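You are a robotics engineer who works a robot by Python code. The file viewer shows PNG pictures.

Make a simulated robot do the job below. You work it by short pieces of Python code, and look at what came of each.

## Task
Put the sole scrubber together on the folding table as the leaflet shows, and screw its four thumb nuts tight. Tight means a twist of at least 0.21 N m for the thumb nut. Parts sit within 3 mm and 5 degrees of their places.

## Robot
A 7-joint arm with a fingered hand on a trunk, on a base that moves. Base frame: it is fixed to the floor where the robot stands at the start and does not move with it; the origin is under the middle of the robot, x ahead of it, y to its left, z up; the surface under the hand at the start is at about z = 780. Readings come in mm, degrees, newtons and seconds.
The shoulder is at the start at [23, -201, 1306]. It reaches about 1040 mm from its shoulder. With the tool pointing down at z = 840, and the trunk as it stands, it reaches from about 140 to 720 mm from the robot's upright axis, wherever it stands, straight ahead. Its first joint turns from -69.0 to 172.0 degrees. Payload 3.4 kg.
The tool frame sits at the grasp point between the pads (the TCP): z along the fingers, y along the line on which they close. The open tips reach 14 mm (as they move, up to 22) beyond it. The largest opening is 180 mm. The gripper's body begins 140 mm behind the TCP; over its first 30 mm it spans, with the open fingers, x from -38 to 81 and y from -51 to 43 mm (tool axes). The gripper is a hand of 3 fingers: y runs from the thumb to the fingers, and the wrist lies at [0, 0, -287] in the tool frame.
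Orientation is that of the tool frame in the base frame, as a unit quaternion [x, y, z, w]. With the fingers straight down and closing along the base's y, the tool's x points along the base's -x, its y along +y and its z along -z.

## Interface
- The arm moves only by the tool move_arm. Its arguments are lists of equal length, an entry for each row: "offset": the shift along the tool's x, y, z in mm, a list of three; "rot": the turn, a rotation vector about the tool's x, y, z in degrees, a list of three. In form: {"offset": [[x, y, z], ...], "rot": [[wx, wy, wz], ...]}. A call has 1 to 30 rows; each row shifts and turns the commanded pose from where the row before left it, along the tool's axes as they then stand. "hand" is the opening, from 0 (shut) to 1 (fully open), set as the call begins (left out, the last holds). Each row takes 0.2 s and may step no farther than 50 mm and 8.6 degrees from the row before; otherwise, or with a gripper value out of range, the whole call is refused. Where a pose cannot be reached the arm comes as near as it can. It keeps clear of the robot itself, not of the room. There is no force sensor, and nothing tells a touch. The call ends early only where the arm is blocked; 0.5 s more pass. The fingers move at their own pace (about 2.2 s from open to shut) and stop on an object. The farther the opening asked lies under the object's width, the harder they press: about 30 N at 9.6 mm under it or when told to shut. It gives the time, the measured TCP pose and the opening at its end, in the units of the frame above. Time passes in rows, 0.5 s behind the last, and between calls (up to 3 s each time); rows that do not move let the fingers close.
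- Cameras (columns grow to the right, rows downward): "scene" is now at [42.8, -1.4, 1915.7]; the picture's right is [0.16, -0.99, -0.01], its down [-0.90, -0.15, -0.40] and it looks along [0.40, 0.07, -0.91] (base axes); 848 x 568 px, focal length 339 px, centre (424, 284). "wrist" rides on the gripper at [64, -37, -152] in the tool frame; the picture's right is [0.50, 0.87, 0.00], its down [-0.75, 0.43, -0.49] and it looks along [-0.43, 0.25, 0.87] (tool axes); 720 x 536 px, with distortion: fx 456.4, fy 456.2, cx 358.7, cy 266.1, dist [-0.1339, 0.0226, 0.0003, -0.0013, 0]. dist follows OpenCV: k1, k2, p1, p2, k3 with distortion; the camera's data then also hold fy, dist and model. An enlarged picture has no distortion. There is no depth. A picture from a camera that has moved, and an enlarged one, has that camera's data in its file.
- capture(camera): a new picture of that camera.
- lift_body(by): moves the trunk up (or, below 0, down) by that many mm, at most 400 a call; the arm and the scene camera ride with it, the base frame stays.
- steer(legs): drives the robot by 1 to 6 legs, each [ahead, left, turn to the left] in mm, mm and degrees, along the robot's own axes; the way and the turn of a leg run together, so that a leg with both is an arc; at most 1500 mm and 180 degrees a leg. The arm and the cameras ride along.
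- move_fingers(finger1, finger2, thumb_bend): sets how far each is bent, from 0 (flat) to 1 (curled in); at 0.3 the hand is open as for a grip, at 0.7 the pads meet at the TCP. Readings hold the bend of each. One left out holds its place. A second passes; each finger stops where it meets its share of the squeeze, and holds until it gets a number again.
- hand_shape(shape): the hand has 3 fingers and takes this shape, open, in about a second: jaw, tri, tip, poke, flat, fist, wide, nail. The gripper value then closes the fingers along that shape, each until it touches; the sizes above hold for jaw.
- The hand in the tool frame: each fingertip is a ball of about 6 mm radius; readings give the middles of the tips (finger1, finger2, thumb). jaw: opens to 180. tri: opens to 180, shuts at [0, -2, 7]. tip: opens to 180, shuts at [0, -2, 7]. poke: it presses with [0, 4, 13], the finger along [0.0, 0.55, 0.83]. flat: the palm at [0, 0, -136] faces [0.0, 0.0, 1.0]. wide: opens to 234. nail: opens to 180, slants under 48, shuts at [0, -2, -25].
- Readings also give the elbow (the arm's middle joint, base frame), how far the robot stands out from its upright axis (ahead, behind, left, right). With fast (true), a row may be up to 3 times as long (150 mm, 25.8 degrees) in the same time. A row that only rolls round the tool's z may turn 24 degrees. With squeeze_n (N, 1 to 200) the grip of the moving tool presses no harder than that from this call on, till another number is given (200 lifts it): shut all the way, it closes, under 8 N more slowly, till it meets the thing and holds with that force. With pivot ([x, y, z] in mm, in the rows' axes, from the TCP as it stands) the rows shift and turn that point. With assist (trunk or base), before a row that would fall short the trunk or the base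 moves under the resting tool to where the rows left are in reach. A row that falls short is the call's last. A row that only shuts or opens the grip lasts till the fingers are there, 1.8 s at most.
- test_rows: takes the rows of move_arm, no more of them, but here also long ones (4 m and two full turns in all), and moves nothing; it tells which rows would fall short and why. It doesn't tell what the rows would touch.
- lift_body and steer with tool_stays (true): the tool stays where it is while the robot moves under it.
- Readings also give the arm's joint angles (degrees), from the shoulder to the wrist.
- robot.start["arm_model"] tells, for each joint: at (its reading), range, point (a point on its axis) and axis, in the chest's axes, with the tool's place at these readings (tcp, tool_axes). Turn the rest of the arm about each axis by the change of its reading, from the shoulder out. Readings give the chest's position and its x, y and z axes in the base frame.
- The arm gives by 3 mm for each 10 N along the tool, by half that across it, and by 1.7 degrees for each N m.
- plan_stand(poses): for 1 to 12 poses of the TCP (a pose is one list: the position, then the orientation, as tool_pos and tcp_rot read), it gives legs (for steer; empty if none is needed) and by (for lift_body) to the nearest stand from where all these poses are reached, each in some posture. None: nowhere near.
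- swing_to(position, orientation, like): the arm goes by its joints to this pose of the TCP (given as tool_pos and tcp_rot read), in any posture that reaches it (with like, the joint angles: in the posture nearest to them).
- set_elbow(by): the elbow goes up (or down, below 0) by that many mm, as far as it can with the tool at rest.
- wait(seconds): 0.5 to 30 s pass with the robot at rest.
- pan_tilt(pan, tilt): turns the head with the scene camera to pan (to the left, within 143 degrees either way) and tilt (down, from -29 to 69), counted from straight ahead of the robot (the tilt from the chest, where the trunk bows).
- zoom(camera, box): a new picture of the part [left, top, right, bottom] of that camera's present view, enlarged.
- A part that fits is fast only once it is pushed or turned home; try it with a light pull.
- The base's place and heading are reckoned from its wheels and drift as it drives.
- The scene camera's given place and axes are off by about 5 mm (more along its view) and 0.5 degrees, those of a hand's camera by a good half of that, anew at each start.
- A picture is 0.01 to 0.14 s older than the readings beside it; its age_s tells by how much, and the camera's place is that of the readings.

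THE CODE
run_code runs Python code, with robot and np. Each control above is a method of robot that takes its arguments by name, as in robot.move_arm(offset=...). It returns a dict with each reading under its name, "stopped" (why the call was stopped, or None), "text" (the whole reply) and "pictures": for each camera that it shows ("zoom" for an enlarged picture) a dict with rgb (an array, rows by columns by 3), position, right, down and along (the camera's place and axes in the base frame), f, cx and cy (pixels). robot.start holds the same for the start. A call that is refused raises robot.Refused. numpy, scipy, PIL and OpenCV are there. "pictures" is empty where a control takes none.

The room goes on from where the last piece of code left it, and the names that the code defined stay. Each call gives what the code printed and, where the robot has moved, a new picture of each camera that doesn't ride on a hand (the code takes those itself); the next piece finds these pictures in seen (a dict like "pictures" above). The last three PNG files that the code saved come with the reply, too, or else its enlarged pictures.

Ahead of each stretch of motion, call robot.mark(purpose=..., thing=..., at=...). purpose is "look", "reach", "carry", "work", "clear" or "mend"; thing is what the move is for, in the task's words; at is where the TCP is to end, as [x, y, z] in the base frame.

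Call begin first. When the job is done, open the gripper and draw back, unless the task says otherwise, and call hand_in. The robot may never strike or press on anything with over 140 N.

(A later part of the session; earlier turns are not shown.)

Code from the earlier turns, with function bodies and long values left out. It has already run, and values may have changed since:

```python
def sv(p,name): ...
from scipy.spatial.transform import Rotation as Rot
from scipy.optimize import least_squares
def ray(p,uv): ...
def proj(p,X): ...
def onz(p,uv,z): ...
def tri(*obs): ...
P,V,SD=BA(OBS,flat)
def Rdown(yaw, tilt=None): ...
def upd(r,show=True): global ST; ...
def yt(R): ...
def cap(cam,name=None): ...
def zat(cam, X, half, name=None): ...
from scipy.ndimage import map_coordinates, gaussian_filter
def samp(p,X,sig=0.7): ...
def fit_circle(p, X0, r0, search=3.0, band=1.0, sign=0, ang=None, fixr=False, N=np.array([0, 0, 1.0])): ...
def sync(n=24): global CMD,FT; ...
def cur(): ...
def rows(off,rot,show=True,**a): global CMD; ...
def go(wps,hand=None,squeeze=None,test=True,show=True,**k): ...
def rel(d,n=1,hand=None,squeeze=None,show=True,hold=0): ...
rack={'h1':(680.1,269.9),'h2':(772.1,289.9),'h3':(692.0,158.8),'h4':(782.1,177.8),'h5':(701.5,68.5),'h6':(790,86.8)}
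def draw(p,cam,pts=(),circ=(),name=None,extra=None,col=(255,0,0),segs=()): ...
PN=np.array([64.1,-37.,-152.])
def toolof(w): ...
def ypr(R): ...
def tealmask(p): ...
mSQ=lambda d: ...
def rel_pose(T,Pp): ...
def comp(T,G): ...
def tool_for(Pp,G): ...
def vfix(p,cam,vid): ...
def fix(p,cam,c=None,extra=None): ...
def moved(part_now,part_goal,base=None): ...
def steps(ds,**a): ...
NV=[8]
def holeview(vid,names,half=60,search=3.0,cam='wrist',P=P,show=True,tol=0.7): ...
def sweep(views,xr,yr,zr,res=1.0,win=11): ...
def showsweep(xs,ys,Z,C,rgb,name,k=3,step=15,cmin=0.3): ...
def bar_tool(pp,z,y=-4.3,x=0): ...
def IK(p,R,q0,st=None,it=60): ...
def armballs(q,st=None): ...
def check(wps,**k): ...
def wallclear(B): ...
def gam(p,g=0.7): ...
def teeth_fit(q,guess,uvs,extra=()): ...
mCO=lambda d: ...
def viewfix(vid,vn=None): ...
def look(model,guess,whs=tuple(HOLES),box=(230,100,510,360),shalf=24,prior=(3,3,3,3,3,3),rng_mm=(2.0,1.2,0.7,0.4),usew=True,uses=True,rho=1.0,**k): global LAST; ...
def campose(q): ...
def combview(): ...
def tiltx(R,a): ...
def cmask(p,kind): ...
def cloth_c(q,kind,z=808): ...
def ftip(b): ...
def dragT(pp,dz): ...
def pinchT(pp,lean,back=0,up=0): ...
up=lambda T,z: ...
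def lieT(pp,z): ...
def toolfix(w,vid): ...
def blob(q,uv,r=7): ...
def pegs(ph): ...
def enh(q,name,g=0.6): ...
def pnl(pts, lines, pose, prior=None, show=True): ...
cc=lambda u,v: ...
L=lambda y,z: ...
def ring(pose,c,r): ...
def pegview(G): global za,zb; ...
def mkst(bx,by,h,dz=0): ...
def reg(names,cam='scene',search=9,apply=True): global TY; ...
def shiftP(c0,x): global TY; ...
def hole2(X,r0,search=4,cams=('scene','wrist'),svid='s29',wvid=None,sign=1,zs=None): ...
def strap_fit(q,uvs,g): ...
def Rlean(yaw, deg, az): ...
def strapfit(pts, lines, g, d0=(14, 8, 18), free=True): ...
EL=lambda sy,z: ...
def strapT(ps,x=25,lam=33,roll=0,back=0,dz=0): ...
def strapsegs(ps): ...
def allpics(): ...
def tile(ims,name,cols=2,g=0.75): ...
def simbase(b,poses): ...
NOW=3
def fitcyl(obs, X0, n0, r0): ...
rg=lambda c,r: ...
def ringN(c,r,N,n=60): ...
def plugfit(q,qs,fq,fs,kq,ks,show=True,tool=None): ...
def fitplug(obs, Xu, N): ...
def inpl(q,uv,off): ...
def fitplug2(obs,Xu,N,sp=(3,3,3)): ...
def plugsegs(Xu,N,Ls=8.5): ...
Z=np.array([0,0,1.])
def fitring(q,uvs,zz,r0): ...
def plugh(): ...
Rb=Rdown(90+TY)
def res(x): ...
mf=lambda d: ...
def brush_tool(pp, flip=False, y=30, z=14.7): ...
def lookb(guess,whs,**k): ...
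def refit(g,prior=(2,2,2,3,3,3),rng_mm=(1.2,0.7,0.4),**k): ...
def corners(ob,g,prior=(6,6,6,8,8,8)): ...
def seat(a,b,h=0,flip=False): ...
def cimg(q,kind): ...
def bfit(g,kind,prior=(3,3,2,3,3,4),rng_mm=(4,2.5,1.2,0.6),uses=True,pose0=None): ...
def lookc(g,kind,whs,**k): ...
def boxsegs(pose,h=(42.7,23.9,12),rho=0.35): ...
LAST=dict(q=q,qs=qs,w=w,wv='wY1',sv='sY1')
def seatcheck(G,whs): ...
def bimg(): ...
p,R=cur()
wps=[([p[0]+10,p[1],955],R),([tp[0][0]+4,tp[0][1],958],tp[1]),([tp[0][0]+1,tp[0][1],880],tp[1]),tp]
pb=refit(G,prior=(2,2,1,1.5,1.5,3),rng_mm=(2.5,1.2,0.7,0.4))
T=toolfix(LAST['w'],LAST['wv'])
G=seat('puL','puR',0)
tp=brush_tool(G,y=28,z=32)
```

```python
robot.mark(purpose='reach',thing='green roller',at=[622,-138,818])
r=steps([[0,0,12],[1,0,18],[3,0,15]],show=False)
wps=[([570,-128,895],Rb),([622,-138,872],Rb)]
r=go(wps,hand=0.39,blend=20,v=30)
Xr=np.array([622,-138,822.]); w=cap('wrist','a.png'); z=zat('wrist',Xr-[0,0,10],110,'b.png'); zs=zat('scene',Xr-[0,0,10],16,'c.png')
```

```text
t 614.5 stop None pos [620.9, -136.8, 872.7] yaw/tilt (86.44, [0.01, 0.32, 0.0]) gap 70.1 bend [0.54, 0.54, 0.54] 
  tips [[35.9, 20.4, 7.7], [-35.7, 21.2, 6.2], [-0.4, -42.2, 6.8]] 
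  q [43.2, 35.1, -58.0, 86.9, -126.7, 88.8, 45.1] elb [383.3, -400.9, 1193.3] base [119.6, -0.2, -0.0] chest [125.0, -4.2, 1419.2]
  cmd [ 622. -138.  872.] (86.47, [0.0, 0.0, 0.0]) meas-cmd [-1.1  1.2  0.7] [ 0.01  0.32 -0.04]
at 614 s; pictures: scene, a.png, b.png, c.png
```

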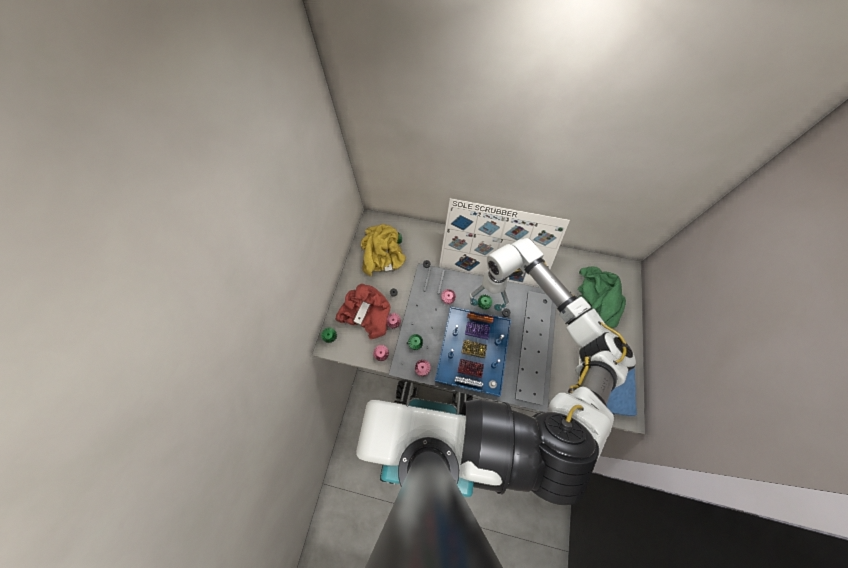

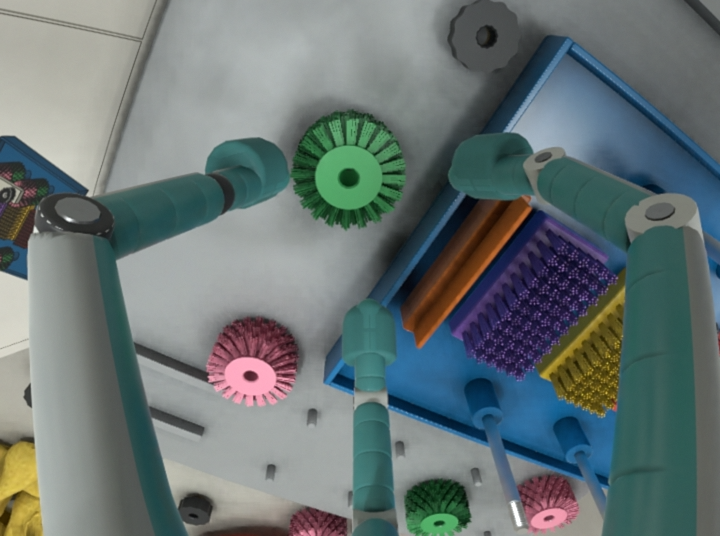

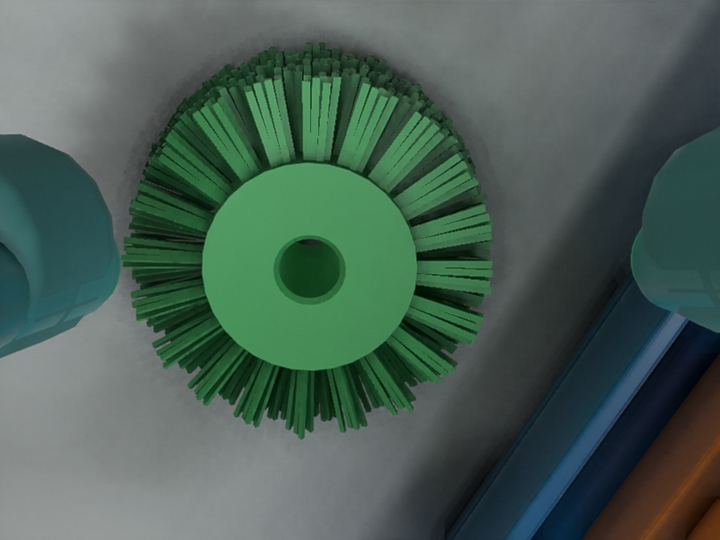

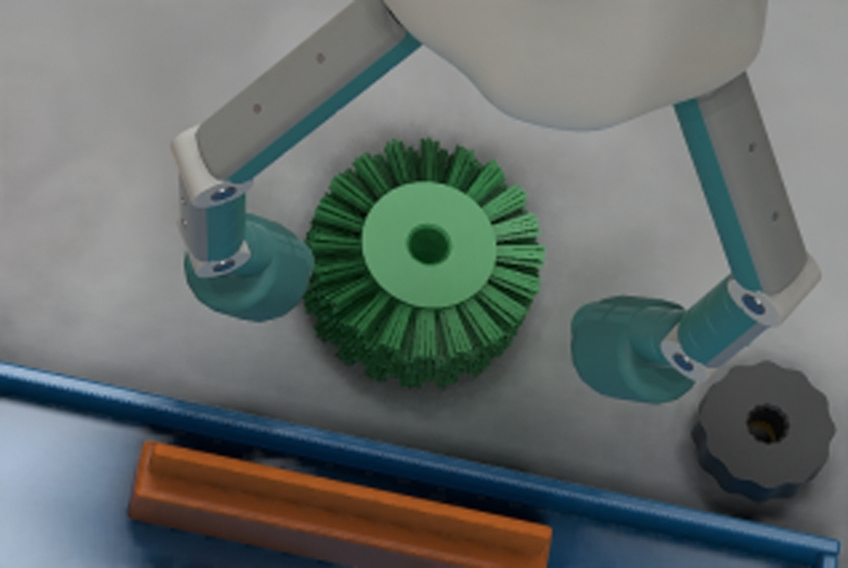

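```python
def sview():
    n=NV[0]; NV[0]+=1; v='s%d'%n; holeview(v,list(rack)+['stFL','stFR','stNL','stNR'],cam='scene',show=False); viewfix(v); return v
def disc2(X,r0,search=8,svid=None,wvid=None,sign=-1,wh=90,sh=16,N=None,show=True):
    X=np.array(X,float); qs_=zat('scene',X,sh); qs_=vfix(qs_,'scene',svid) if svid else fix(qs_,'scene'); zw=zat('wrist',X,wh); qw=vfix(zw,'wrist',wvid) if wvid else fix(zw,'wrist')
    N=Z if N is None else N
    for it in range(2):
        a=fit_circle(qs_,X,r0,search,sign=sign,N=N); b=fit_circle(qw,X,r0,search,sign=sign,N=N)
        X,res=tri((qs_,proj(qs_,a[0])),(qw,proj(qw,b[0]))); search=1.5
    if show:
        print('disc',X,res,'r',round(a[1],2),round(b[1],2),'inl',round(a[3],2),round(b[3],2))
        draw(qw,None,segs=[ringN(X,b[1],N)],name='a.png'); draw(qs_,None,segs=[ringN(X,a[1],N)],name='b.png')
    return X,qw,qs_,zw
svd=sview()
Xr,qw,qs,zw=disc2([625,-140,822],15.3,svid=svd)
print(fit_circle(qw,Xr,5.1,1,sign=1,band=0.4)[1:],fit_circle(qw,Xr,4.4,1,sign=1,band=0.3)[1:],[np.linalg.norm(onz(qw,u,Xr[2]-1.5)[:2]-Xr[:2]).round(1) for u in((492,270),(123,262),(302,438))])
print([onz(qs,u,815.5).round(1) for u in((0,365),(400,445),(835,541))])
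RT=toolof(w)[1]; pT=np.array(zw['position'])-RT.apply(PN); print(pT)
```

```text
s48 10 [ 0.29  0.11  0.23  0.   -0.    0.01] maxres 0.6
disc [ 629.95 -137.68  818.19] [0.22, 0.22] r 15.93 15.95 inl 1.0 1.0
(np.float64(5.360193011963577), 0.011981677753227345, 1.0) (np.float64(4.535753240891541), 0.010624699098936874, 1.0) [np.float64(21.8), np.float64(23.1), np.float64(23.7)]
[array([590.9, -44.1, 815.5]), array([ 586.3, -139.5,  815.5]), array([ 579.1, -241.8,  815.5])]
[ 620.49 -137.02  871.99]
at 614 s; pictures: a.png, b.png
```

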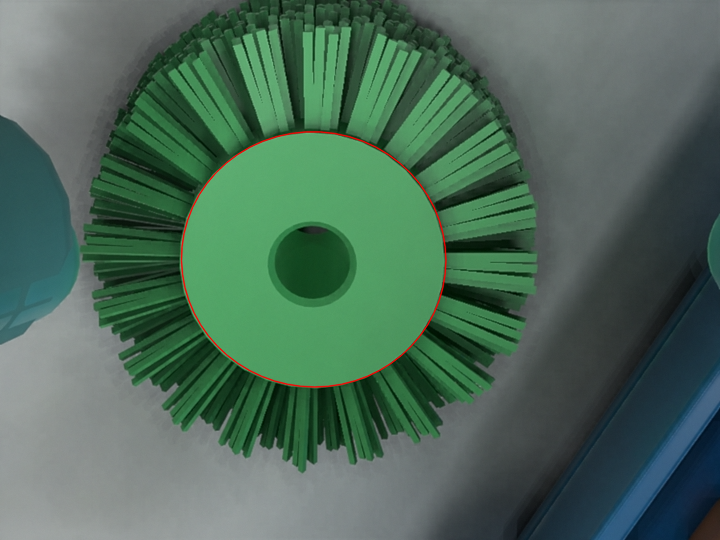

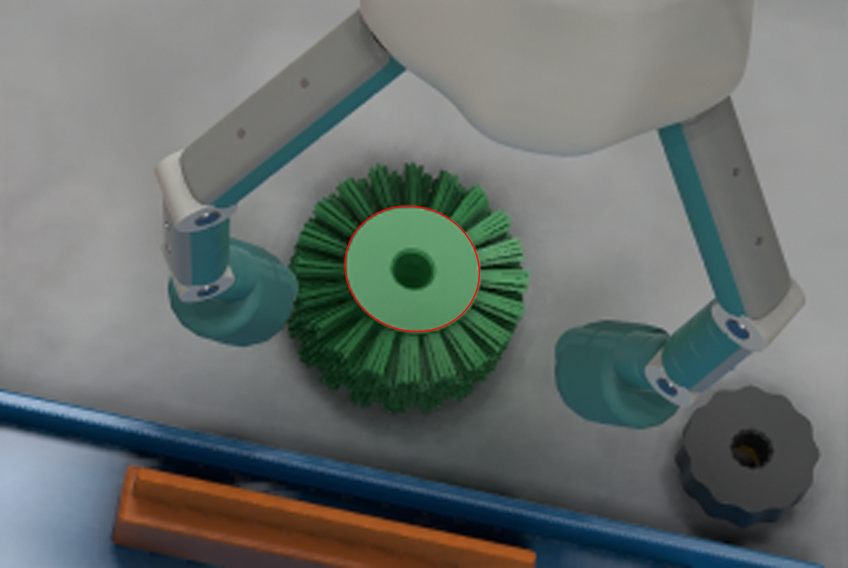

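```python
d=Xr-[0,0,6]-pT; p,R=cur()
r=go([(p+[d[0],d[1],-22],R),(p+d,R)],v=22,blend=12)
r=rel([0,0,0],1,hand=0.22,squeeze=20,hold=1)
robot.mark(purpose='carry',thing='green roller',at=[477,-197,853])
S=P['stFR']; Rs=Rdown(116.5); p,R=cur()
wps=[(p+[0,0,60],R),([590,-150,945],Rdown(95)),([S[0],S[1],950],Rs),([S[0],S[1],S[2]+24+6],Rs)]
check(wps,blend=15)
r=go(wps,blend=15)
svd=sview(); p,R=cur()
Xr,qw,qs,zw=disc2(p+[0,0,6],15.95,search=4,svid=svd); w=cap('wrist','c.png')
```

```text
t 616.1 stop None pos [630.6, -137.4, 812.0] yaw/tilt (86.44, [0.01, 0.16, 0.0]) gap 70.1 bend [0.54, 0.54, 0.54] 
  tips [[35.9, 20.4, 7.7], [-35.7, 21.2, 6.2], [-0.4, -42.2, 6.8]] 
  q [41.0, 32.0, -59.4, 78.1, -129.2, 82.0, 41.4] elb [377.9, -379.8, 1172.8] base [119.6, -0.2, -0.0] chest [125.0, -4.1, 1419.2]
  cmd [ 631.47 -138.66  812.19] (86.47, [0.0, 0.0, 0.0]) meas-cmd [-0.87  1.26 -0.19] [ 0.    0.16 -0.04]
t 617.5 stop None pos [630.6, -137.8, 811.6] yaw/tilt (86.44, [0.01, 0.16, 0.0]) gap 50.4 bend [0.6, 0.59, 0.59] 
  tips [[24.4, 14.0, 6.7], [-25.9, 15.8, 6.0], [0.4, -27.7, 6.1]] 
  q [41.0, 32.1, -59.4, 78.1, -129.2, 81.9, 41.4] elb [377.9, -379.8, 1172.8] base [119.6, -0.2, -0.0] chest [125.0, -4.1, 1419.2]
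  cmd [ 631.47 -138.66  812.19] (86.47, [0.0, 0.0, 0.0]) meas-cmd [-0.87  0.86 -0.59] [ 0.    0.16 -0.04]
rows 10 q end [  39.   57.  -60.  119. -119.   89.   28.] err 0.1 clear {'right': (140, 'elbow'), 'left': (532, 'wrist'), 'far': (234, 'wrist'), 'table': (172, 'hand')} | every row is in reach
t 620.1 stop None pos [477.2, -196.6, 938.7] yaw/tilt (116.5, [0.18, 0.29, 0.0]) gap 50.2 bend [0.6, 0.59, 0.59] 
  tips [[24.2, 15.3, 7.7], [-27.2, 15.5, 6.8], [0.4, -27.7, 6.1]] 
  q [39.3, 56.4, -60.2, 118.6, -119.4, 89.7, 28.9] elb [305.9, -505.6, 1246.5] base [119.6, -0.2, -0.0] chest [124.6, -6.1, 1419.0]
  cmd [ 477.07 -196.76  938.43] (116.5, [0.0, 0.0, 0.0]) meas-cmd [0.13 0.16 0.27] [ 0.18  0.29 -0.  ]
s49 ['h1', 'h2', 'h4', 'h6', 'stFL', 'stNL'] [ 0.24  0.07  0.2   0.   -0.    0.01] maxres 0.6
disc [ 473.57 -194.54  948.42] [0.69, 0.69] r 15.97 15.83 inl 0.99 1.0
at 620 s; pictures: scene, a.png, b.png, c.png
```

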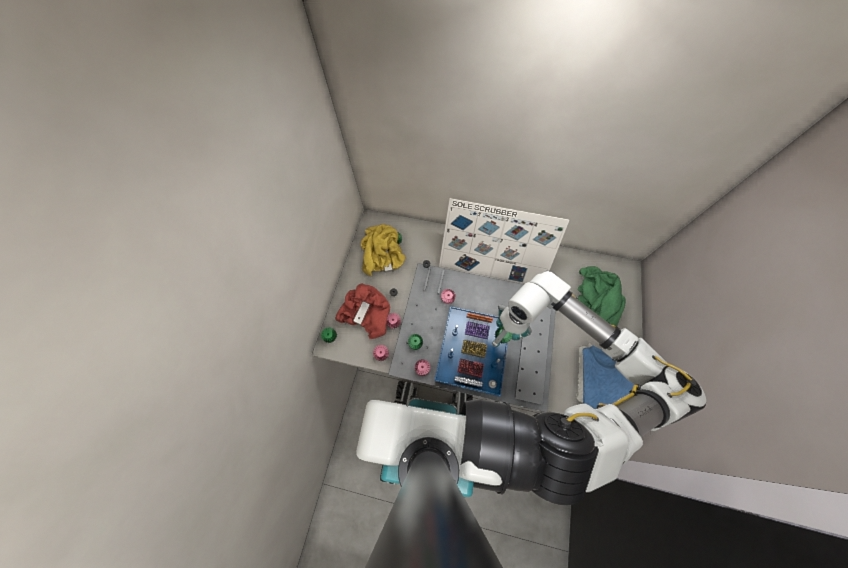

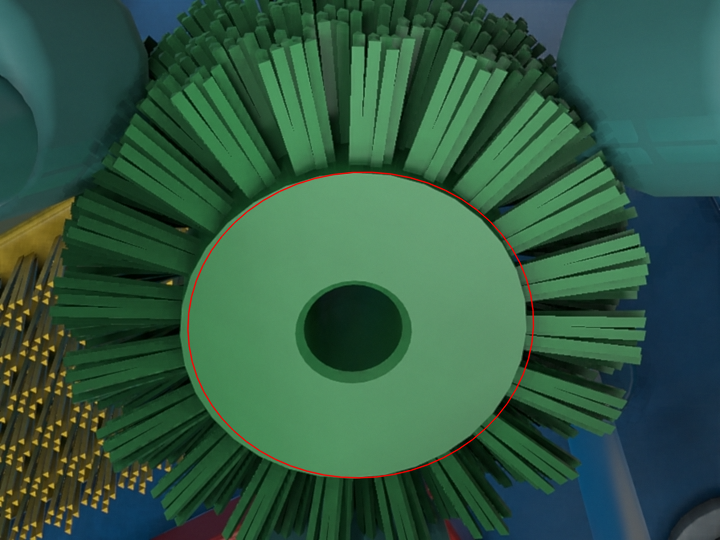

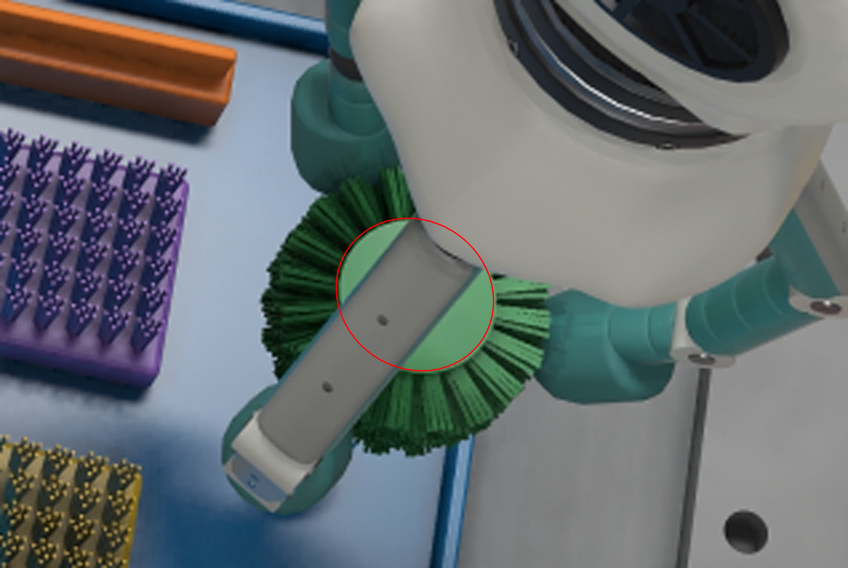

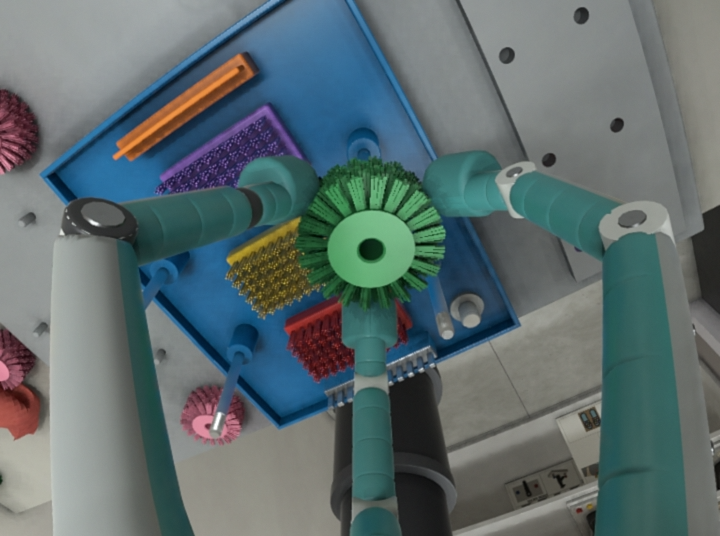

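```python
def wview(names=None):
    n=NV[0]; NV[0]+=1; v='w%d'%n; holeview(v,list(names or (list(rack)+['stFL','stFR','stNL','stNR'])),show=False,search=4,tol=1.6); viewfix(v); return v
def edgepts(q,X,r0,N,band=1.0,sign=-1,n=120):
    p=dict(q); p['_f']=gaussian_filter(q['rgb'].astype(np.float32),(0.7,0.7,0)); U=(ringN(X,1,N,n+1)-X)[:-1]
    rr=np.arange(r0-band,r0+band,0.03); Xs=X+U[:,None]*rr[None,:,None]; d=samp(p,Xs+U[:,None]*0.12)-samp(p,Xs-U[:,None]*0.12)
    G=np.maximum(0,sign*d.sum(-1)) if sign else np.linalg.norm(d,axis=-1); i=G.argmax(1); E=X+U*rr[i][:,None]; g=G.max(1); k=g>max(8,0.25*np.median(g))
    return proj(q,E[k])
def disc3(q,X,r0=15.95,N=None,search=5,sign=-1,sr=0.03,sN=0.15,name='a.png',extra=()):
    N=Z if N is None else N; X=fit_circle(q,X,r0,search,sign=sign,N=N)[0]; N0=N.copy(); X0=X.copy(); r=r0
    for band in (1.2,0.6,0.35):
        uv=edgepts(q,X,r,N,band,sign); o=np.array(q['position']); D=np.array([ray(q,u)[1] for u in uv])
        def res(x):
            n=N+[x[3],x[4],0]; n=n/np.linalg.norm(n); c=X+x[:3]; t=((c-o)@n)/(D@n)
            return np.r_[(np.linalg.norm(o+t[:,None]*D-c,axis=1)-r0)/0.1,(n-N0)/sN,(c-X0)/10]
        so=least_squares(res,np.zeros(5),loss='cauchy',x_scale=[1,1,1,.03,.03]); X=X+so.x[:3]; N=N+[so.x[3],so.x[4],0]; N=N/np.linalg.norm(N)
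    if name: draw(q,None,segs=[ringN(X,r0,N)]+list(extra),name=name)
    return X,N,len(uv),float(np.median(abs(so.fun))*0.1)
wv=wview(); zw=zat('wrist',Xr,90); qw=vfix(zw,'wrist',wv)
X3,N3,n_,e_=disc3(qw,Xr); print(X3,np.degrees(N3[:2]),n_,e_); T=toolfix(cap('wrist'),wv); print('in tool',T[1].inv().apply(X3-T[0]),T[0]-CMD[0])
a=fit_circle(qs,X3,15.95,1.5,sign=-1,fixr=True); print('scene',a, 'bottom off',X3-30*N3-S)
qc=vfix(zat('wrist',S-[0,0,80],40),'wrist',wv)
for zz in (826,829,832): print(zz,fit_circle(qc,np.r_[S[:2],zz],9.5,3,sign=-1,ang=(-120,60)))
sv(qc,'b.png')
```

```text
w50 ['h1', 'stNR'] [ 1.12 -1.72  0.27 -0.05 -0.04  0.06] maxres 0.1
[ 474.04 -195.57  946.37] [-0.9  -0.52] 120 0.019012514464678
in tool [-1.74  1.34 -7.38] [-1.1   0.25  0.54]
scene (array([ 473.81, -195.49,  946.37]), 15.95, 0.03869388597001343, 0.9861111111111112) bottom off [-2.56  1.46  7.94]
826 (array([ 475.54, -195.64,  826.  ]), np.float64(9.529881068552301), 0.04390613449432436, 1.0)
829 (array([ 476.27, -196.07,  829.  ]), np.float64(9.42869740351645), 0.04720788632571703, 1.0)
832 (array([ 477.03, -196.51,  832.  ]), np.float64(9.318322492389653), 0.04955045049408172, 1.0)
at 620 s; pictures: a.png, b.png
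```

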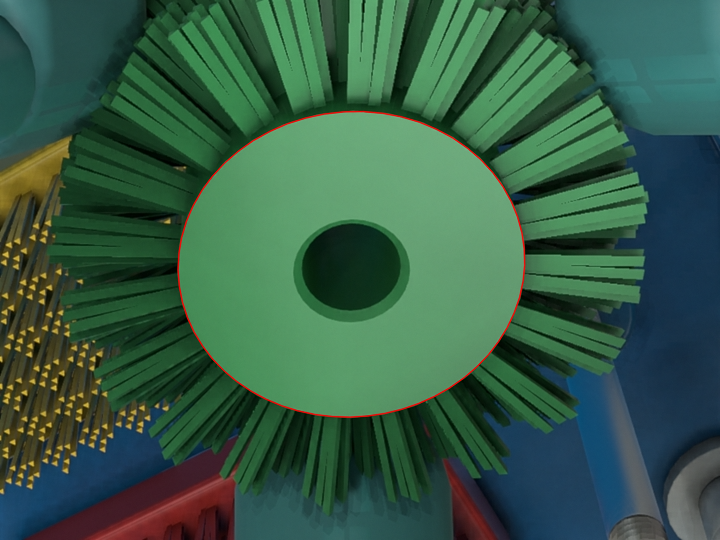

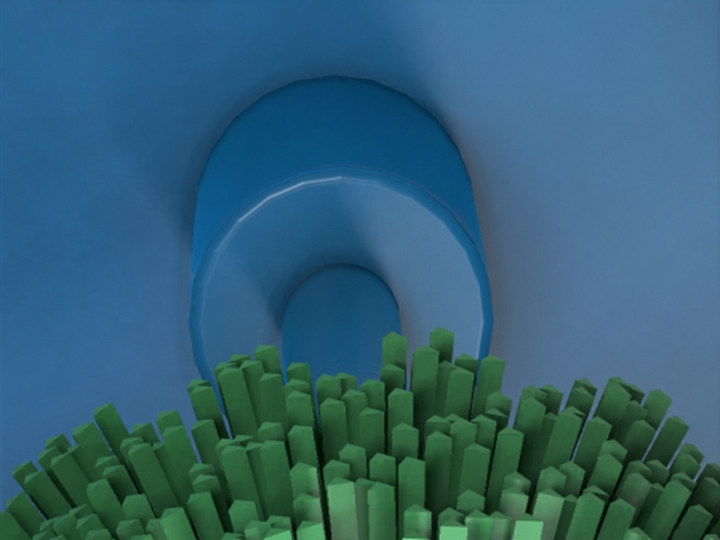

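```python
def inhand(r0=15.95,guess=None,name='a.png',**k):
    w_=cap('wrist'); pT,RT=toolof(w_); g=pT+RT.apply(guess if guess is not None else [0,0,-7]); zw=zat('wrist',g,90); q_=fix(zw,'wrist'); pT=np.array(zw['position'])-RT.apply(PN)
    X,N,n_,e_=disc3(q_,g,r0,N=RT.apply([0,0,-1]),name=name,**k); return RT.inv().apply(X-pT),RT.inv().apply(N),e_
h0=inhand(); print(h0)
off=X3-30*N3-S
r=steps([[-off[0]*0.6,-off[1]*0.6,-2],[-off[0]*0.4,-off[1]*0.4,-2],[0,0,-2],[0,0,-3],[0,0,-3],[0,0,-4]])
h1=inhand(); print(h1)
```

```text
(array([-1.74,  1.34, -7.39]), array([-0.  ,  0.02, -1.  ]), 0.017821189233293566)
t 621.6 stop None pos [480.8, -198.5, 924.6] yaw/tilt (116.5, [0.18, 0.29, 0.0]) gap 50.5 bend [0.6, 0.59, 0.59] 
  tips [[24.0, 16.1, 7.4], [-27.2, 15.5, 6.8], [0.4, -27.7, 6.1]] 
  q [38.3, 55.9, -60.8, 116.7, -120.7, 88.0, 27.8] elb [301.9, -504.2, 1242.4] base [119.6, -0.2, -0.0] chest [124.7, -6.1, 1419.0]
  cmd [ 479.63 -198.22  922.43] (116.5, [0.0, 0.0, 0.0]) meas-cmd [ 1.17 -0.28  2.17] [ 0.18  0.29 -0.  ]
(array([-1.81,  1.48, -7.45]), array([-0.  ,  0.02, -1.  ]), 0.020134001369610743)
at 622 s; pictures: scene, a.png
```

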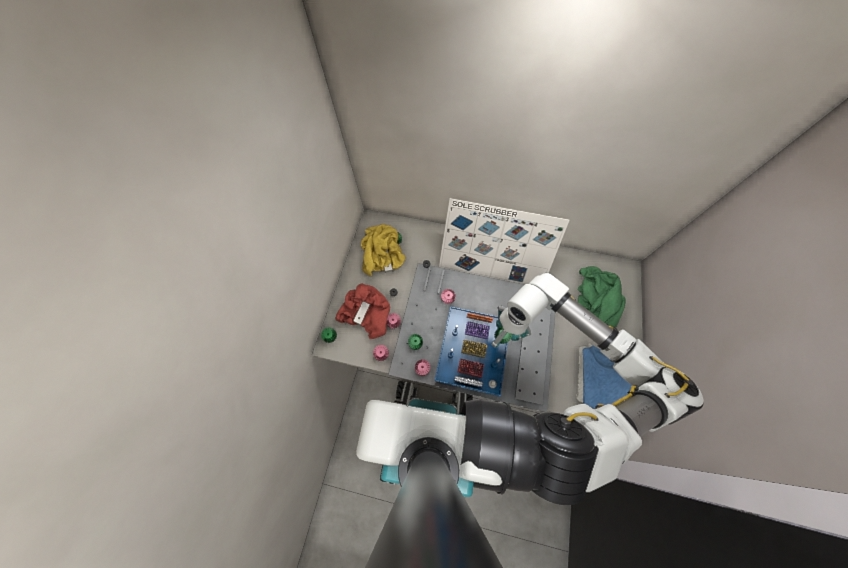

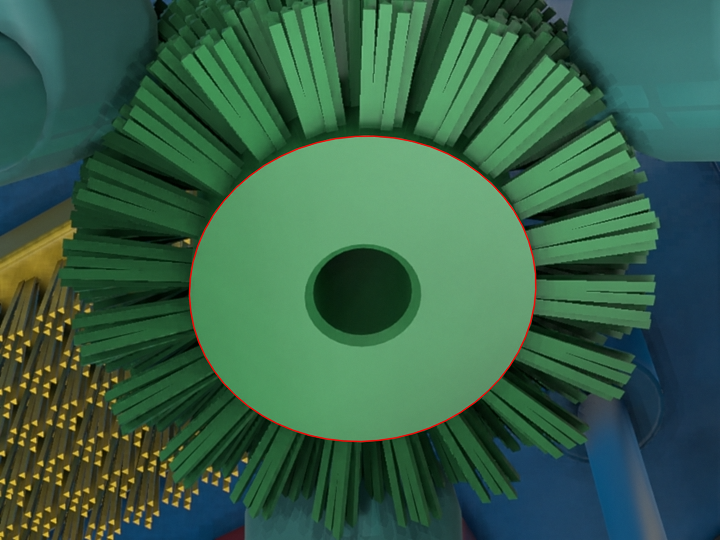

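```python
r=steps([[0,0,-6],[0,0,-10],[0,0,-13],[0,0,-13],[0,0,-11],[0,0,-8],[0,0,-5]])
h1=inhand(); print(h1)
robot.mark(purpose='clear',thing='green roller',at=[477,-197,945])
r=rel([0,0,0],1,hand=0.35)
wv=wview(); zw=zat('wrist',S-[0,0,46],100); qw=vfix(zw,'wrist',wv)
print(disc3(qw,np.r_[S[:2],861]))
```

```text
t 623.6 stop None pos [479.8, -198.5, 856.3] yaw/tilt (116.24, [0.19, -0.12, 0.0]) gap 50.2 bend [0.6, 0.59, 0.59] 
  tips [[24.0, 16.1, 7.4], [-26.6, 17.0, 7.1], [0.4, -27.7, 6.1]] 
  q [33.9, 53.6, -63.3, 110.2, -126.2, 80.9, 25.5] elb [293.6, -494.8, 1222.9] base [119.6, -0.2, -0.0] chest [124.6, -5.9, 1419.0]
  cmd [ 479.63 -198.22  856.43] (116.5, [0.0, 0.0, 0.0]) meas-cmd [ 0.17 -0.28 -0.13] [ 0.19 -0.12 -0.26]
(array([-1.75,  1.76, -7.31]), array([-0.  ,  0.02, -1.  ]), 0.0160441769401789)
t 625.0 stop None pos [479.8, -198.7, 856.4] yaw/tilt (116.24, [0.19, -0.12, 0.0]) gap 62.9 bend [0.56, 0.56, 0.56] 
  tips [[32.1, 19.2, 6.5], [-32.7, 18.2, 6.9], [-0.1, -36.9, 7.6]] 
  q [33.9, 53.6, -63.3, 110.2, -126.2, 80.9, 25.5] elb [293.6, -494.8, 1222.9] base [119.6, -0.2, -0.0] chest [124.6, -5.9, 1419.0]
  cmd [ 479.63 -198.22  856.43] (116.5, [0.0, 0.0, 0.0]) meas-cmd [ 0.17 -0.48 -0.03] [ 0.19 -0.12 -0.26]
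w51 ['h1', 'h2', 'stFR', 'stNR'] [-1.   -1.42  0.89 -0.01  0.05  0.06] maxres 0.2
(array([ 477.09, -197.38,  860.3 ]), array([ 0., -0.,  1.]), 109, 0.01978241682062709)
at 625 s; pictures: scene, a.png
```

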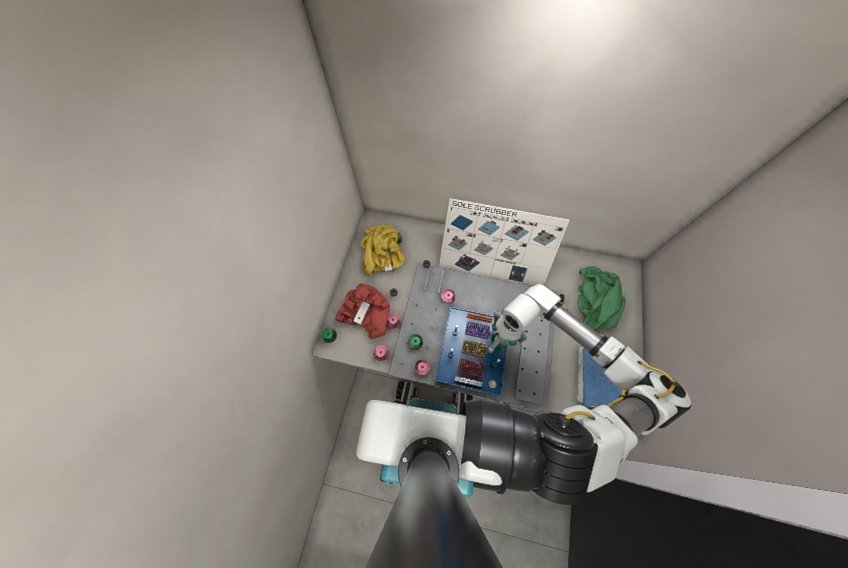

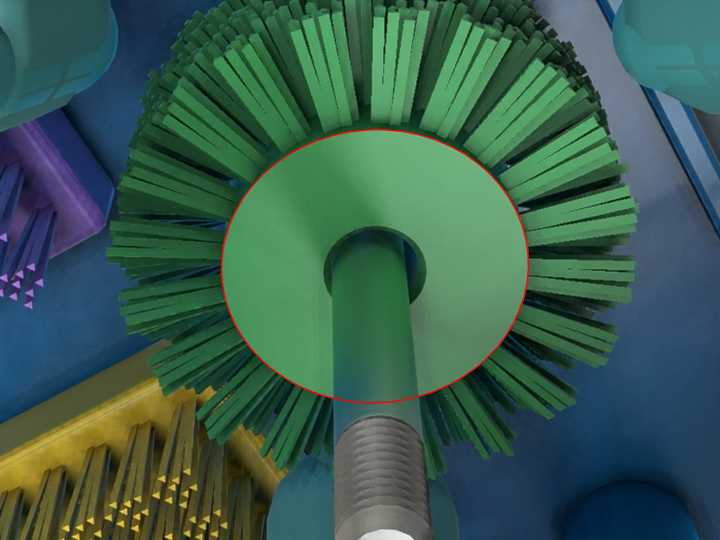

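```python
p,R=cur()
r=go([(p+[0,0,75],R),(p+[-15,25,105],Rdown(105))],blend=15)
robot.mark(purpose='reach',thing='green roller',at=[432,99,812])
r=upd(robot.steer(legs=[[25,187,0]])); sync(); NOW+=1
```

```text
t 626.7 stop None pos [465.4, -172.9, 961.4] yaw/tilt (105.11, [0.07, 0.09, 0.0]) gap 63.7 bend [0.56, 0.56, 0.56] 
  tips [[33.2, 18.9, 6.6], [-32.7, 18.2, 6.9], [0.0, -37.6, 6.8]] 
  q [39.3, 53.7, -57.8, 122.4, -119.5, 94.9, 44.1] elb [311.8, -490.3, 1238.1] base [119.6, -0.2, -0.0] chest [124.8, -5.7, 1419.0]
  cmd [ 464.63 -173.22  961.43] (105.0, [0.0, 0.0, 0.0]) meas-cmd [ 0.77  0.32 -0.03] [0.07 0.09 0.11]
t 628.9 stop None pos [491.8, 22.1, 962.4] yaw/tilt (105.44, [0.23, 0.11, 0.0]) gap 64.2 bend [0.56, 0.56, 0.56] 
  tips [[33.2, 18.9, 6.6], [-32.7, 18.2, 6.9], [0.0, -37.6, 6.8]] 
  q [39.3, 53.6, -57.9, 122.4, -119.5, 94.9, 44.1] elb [344.7, -301.7, 1236.9] base [148.8, 194.5, -0.1] chest [149.9, 188.5, 1418.1]
CMD [491.59  21.64 961.88] (105.36, [0.16, -0.02, 0.0]) res 0.28 FT [[33.0, 19.0, 7.0], [-33.0, 19.1, 7.0], [0.1, -37.9, 6.9]]
at 629 s; pictures: scene
```

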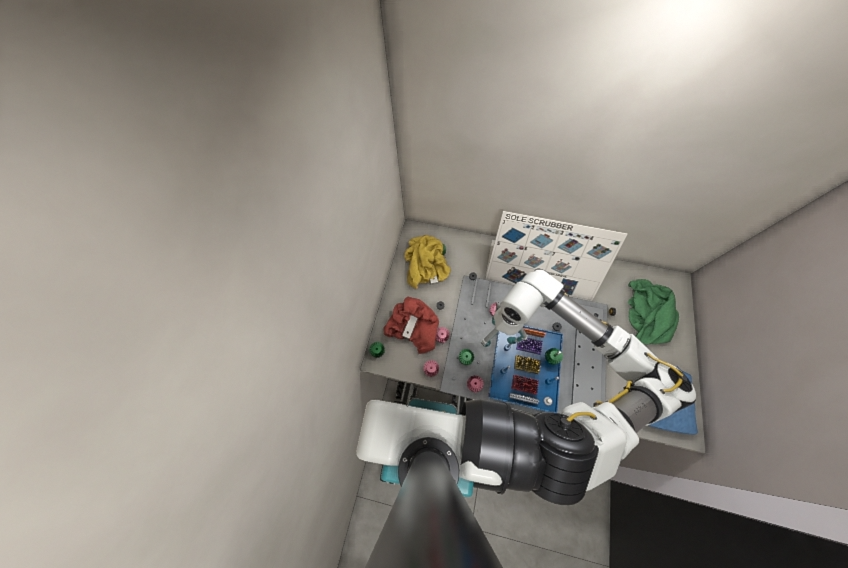

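```python
c0,x=reg(['h1','h2','h3','h4','h5','h6','stFL','stFR','stNL','stNR'])
zs=zat('scene',[480,200,800],70,'c.png')
```

```text
h1 [1.87 3.4 ] 4.91 1.0
h2 [1.93 3.41] 4.91 1.0
h3 [1.86 3.55] 4.89 1.0
h4 [1.95 3.63] 4.91 1.0
h5 [1.92 3.67] 4.88 1.0
h6 [ 7.02 -1.02] 4.84 0.88
stFL [ 6.39 -7.79] 2.83 0.78
stFR [1.73 3.59] 3.0 1.0
stNL [1.5  3.53] 2.95 1.0
stNR [1.73 3.49] 2.99 1.0
[1.8  3.54 0.07] [ 0.   0.1  0.   0.1  0.   0.  -0.  -0.  -0.  -0.  -5.1  4.7 -4.8 11.3  0.  -0.1  0.1 -0.1  0.  -0.1]
at 629 s; pictures: c.png
```

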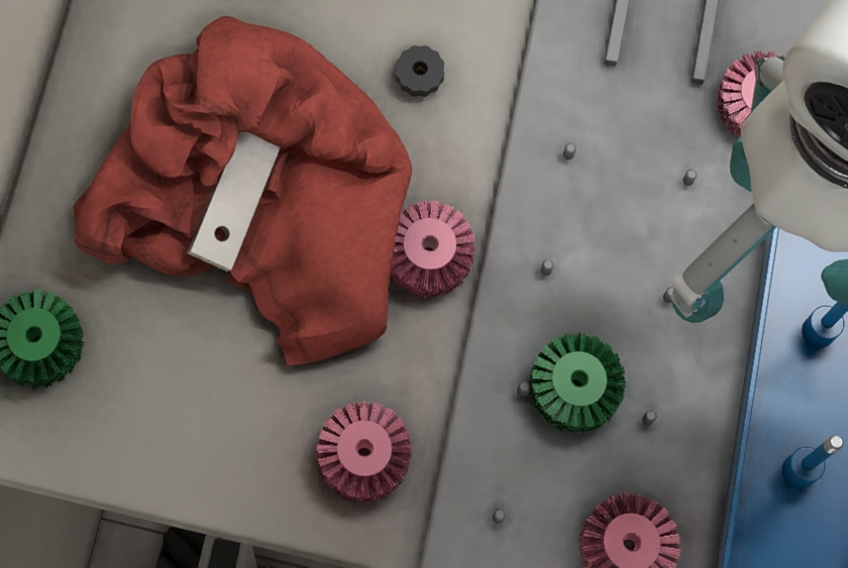

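```python
shiftP(c0,x); svd=sview(); qs=vfix(zs,'scene',svd)
RO={}
for n_,uv,zz in (('g2',(580,378),818.2),('g3',(35,334),810.7),('p1',(632,542),818.2),('p2',(364,448),810.7),('p3',(431,243),810.7)):
    X=onz(qs,uv,zz); q_=vfix(zat('scene',X,14),'scene',svd); c=fit_circle(q_,X,15.95,3,sign=-1); RO[n_]=c[0]; print(n_,c)
PEG=[onz(qs,u,802) for u in((570,148),(690,174),(547,264),(523,386),(650,415),(499,513),(668,292))]; print(np.array(PEG).round(0))
for n_ in('g2','p1'):
    for pg in PEG:
        d=pg-RO[n_]
        if np.hypot(*d[:2])<75: print(n_,np.hypot(*d[:2]).round(0),np.degrees(np.arctan2(d[1],d[0])).round(0))
```

```text
s52 7 [ 0.37  0.06  0.18  0.    0.01 -0.  ] maxres 0.5
g2 (array([434.48, 101.01, 818.2 ]), np.float64(15.989526703451928), 0.030832406691036637, 1.0)
g3 (array([408.32, 426.58, 810.7 ]), np.float64(15.937656158967622), 0.03216267226944552, 1.0)
p1 (array([346.73,  60.33, 818.2 ]), np.float64(15.997007035372345), 0.037270368416174426, 1.0)
p2 (array([374.79, 219.76, 810.7 ]), np.float64(15.945869352106373), 0.02863505094161816, 1.0)
p3 (array([502.73, 199.97, 810.7 ]), np.float64(15.941094966933726), 0.038684864298732066, 1.0)
[[580. 123. 802.]
 [575.  47. 802.]
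 [504. 128. 802.]
 [428. 132. 802.]
 [423.  56. 802.]
 [353. 137. 802.]
 [499.  53. 802.]]
g2 75.0 21.0
g2 32.0 102.0
g2 46.0 -104.0
at 629 s; pictures: 4356_zoom.png, 4358_zoom.png, 4360_zoom.png
```

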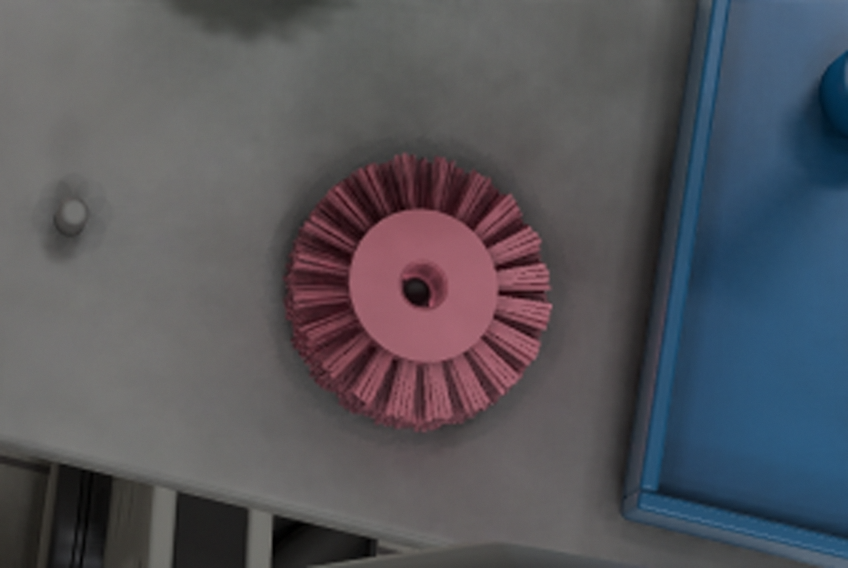

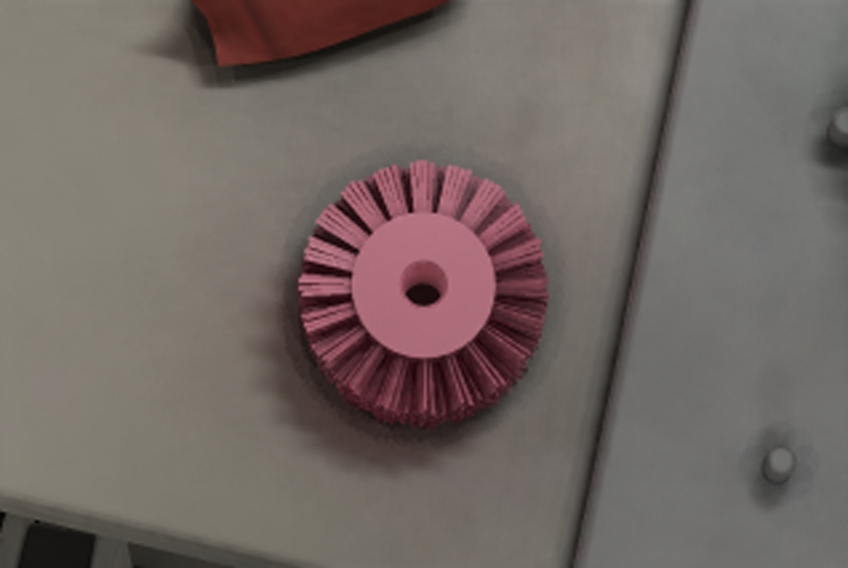

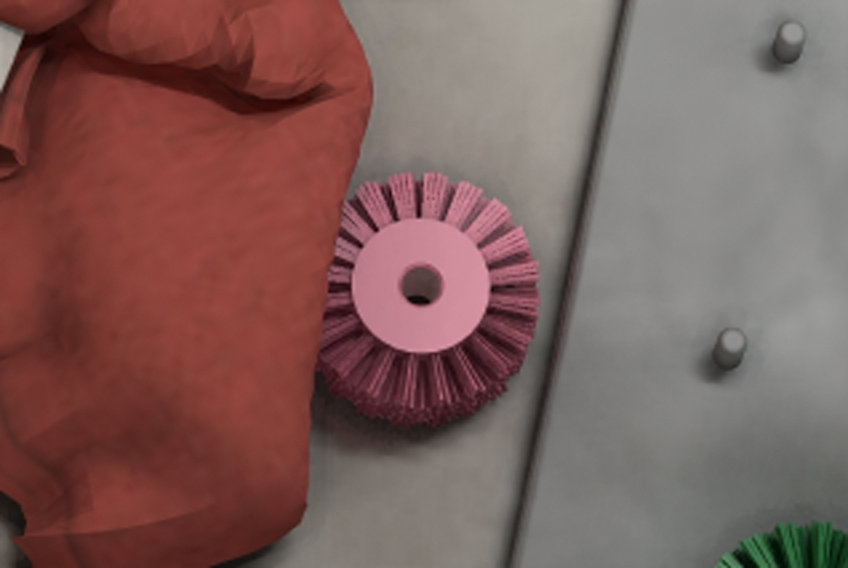

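```python
import inspect
s=cap('scene','a.png'); w=cap('wrist','b.png'); z=zat('scene',[560,230,800],110,'c.png')
```

```text
at 629 s; pictures: a.png, b.png, c.png
```

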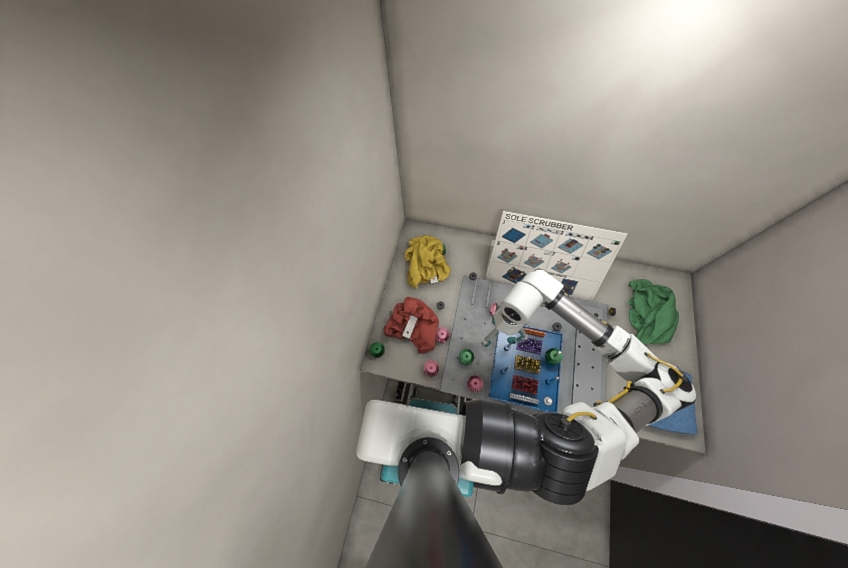

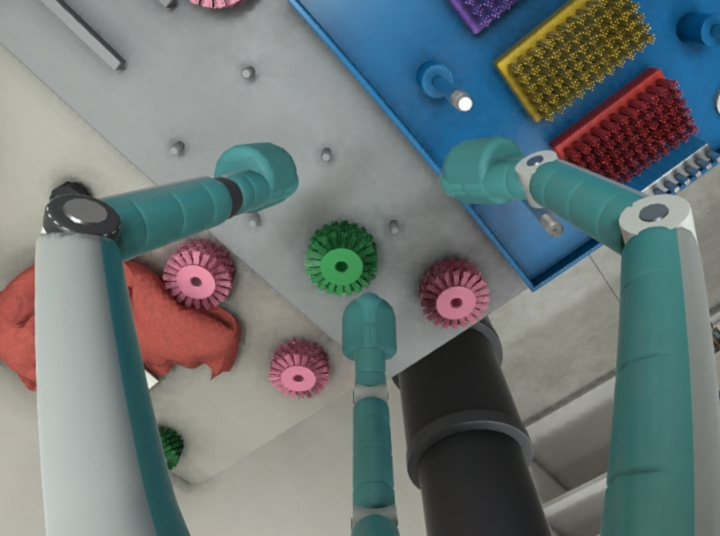

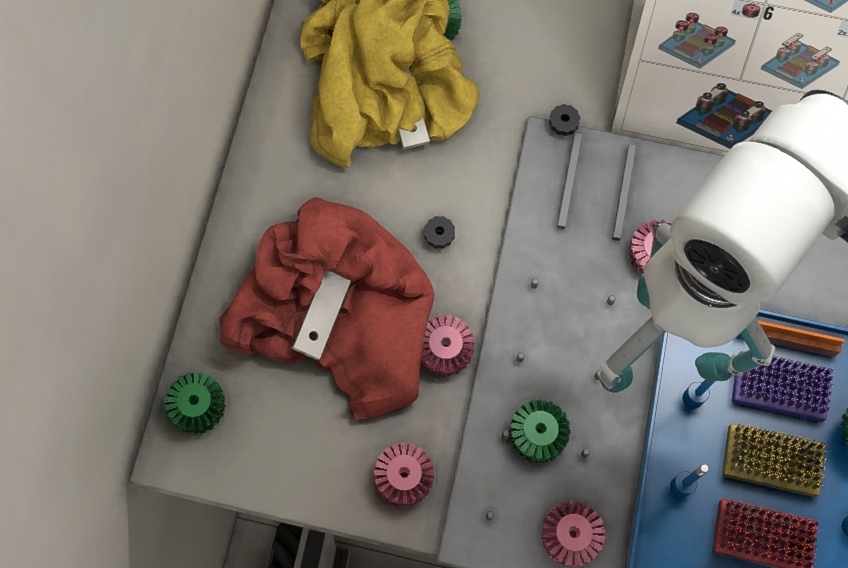

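```python
X=RO['g2']; robot.mark(purpose='reach',thing='green roller',at=[float(X[0]),float(X[1]),812.2])
wps=[([X[0]+8,X[1]-10,925],Rdown(128)),([X[0],X[1],862],Rdown(130))]
check(wps)
go(wps,hand=0.39)
svd=sview(); X,qw,qs_,zw=disc2(X,15.95,svid=svd); print(X-RO['g2'])
w=cap('wrist','c.png'); print(toolof(w)[0])
```

```text
rows 7 q end [  35.   43.  -71.  119. -134.   90.   30.] err 0.1 clear {'right': (355, 'elbow'), 'left': (301, 'wrist'), 'far': (377, 'wrist'), 'table': (204, 'hand')} | every row is in reach
t 630.8 stop None pos [432.8, 99.5, 860.3] yaw/tilt (129.95, [-0.01, 0.26, 0.0]) gap 70.5 bend [0.55, 0.54, 0.54] 
  tips [[35.2, 21.4, 6.9], [-36.5, 20.9, 7.1], [0.1, -42.3, 6.9]] 
  q [34.4, 42.6, -71.0, 119.0, -134.2, 89.8, 29.9] elb [348.5, -243.4, 1176.4] base [148.8, 194.5, -0.1] chest [149.6, 188.6, 1418.1]
  cmd [434.48 101.01 862.  ] (130.0, [0.0, 0.0, 0.0]) meas-cmd [-1.68 -1.51 -1.7 ] [-0.01  0.26 -0.05]
s53 ['h5', 'h6', 'stFL', 'stNL', 'stNR'] [-0.03 -0.1   0.06  0.    0.01 -0.02] maxres 0.3
disc [433.32  95.32 804.61] [0.52, 0.52] r 15.92 15.94 inl 0.6 0.74
[ -1.16  -5.69 -13.59]
[431.62 100.32 862.05]
at 631 s; pictures: scene, a.png, b.png, c.png
```

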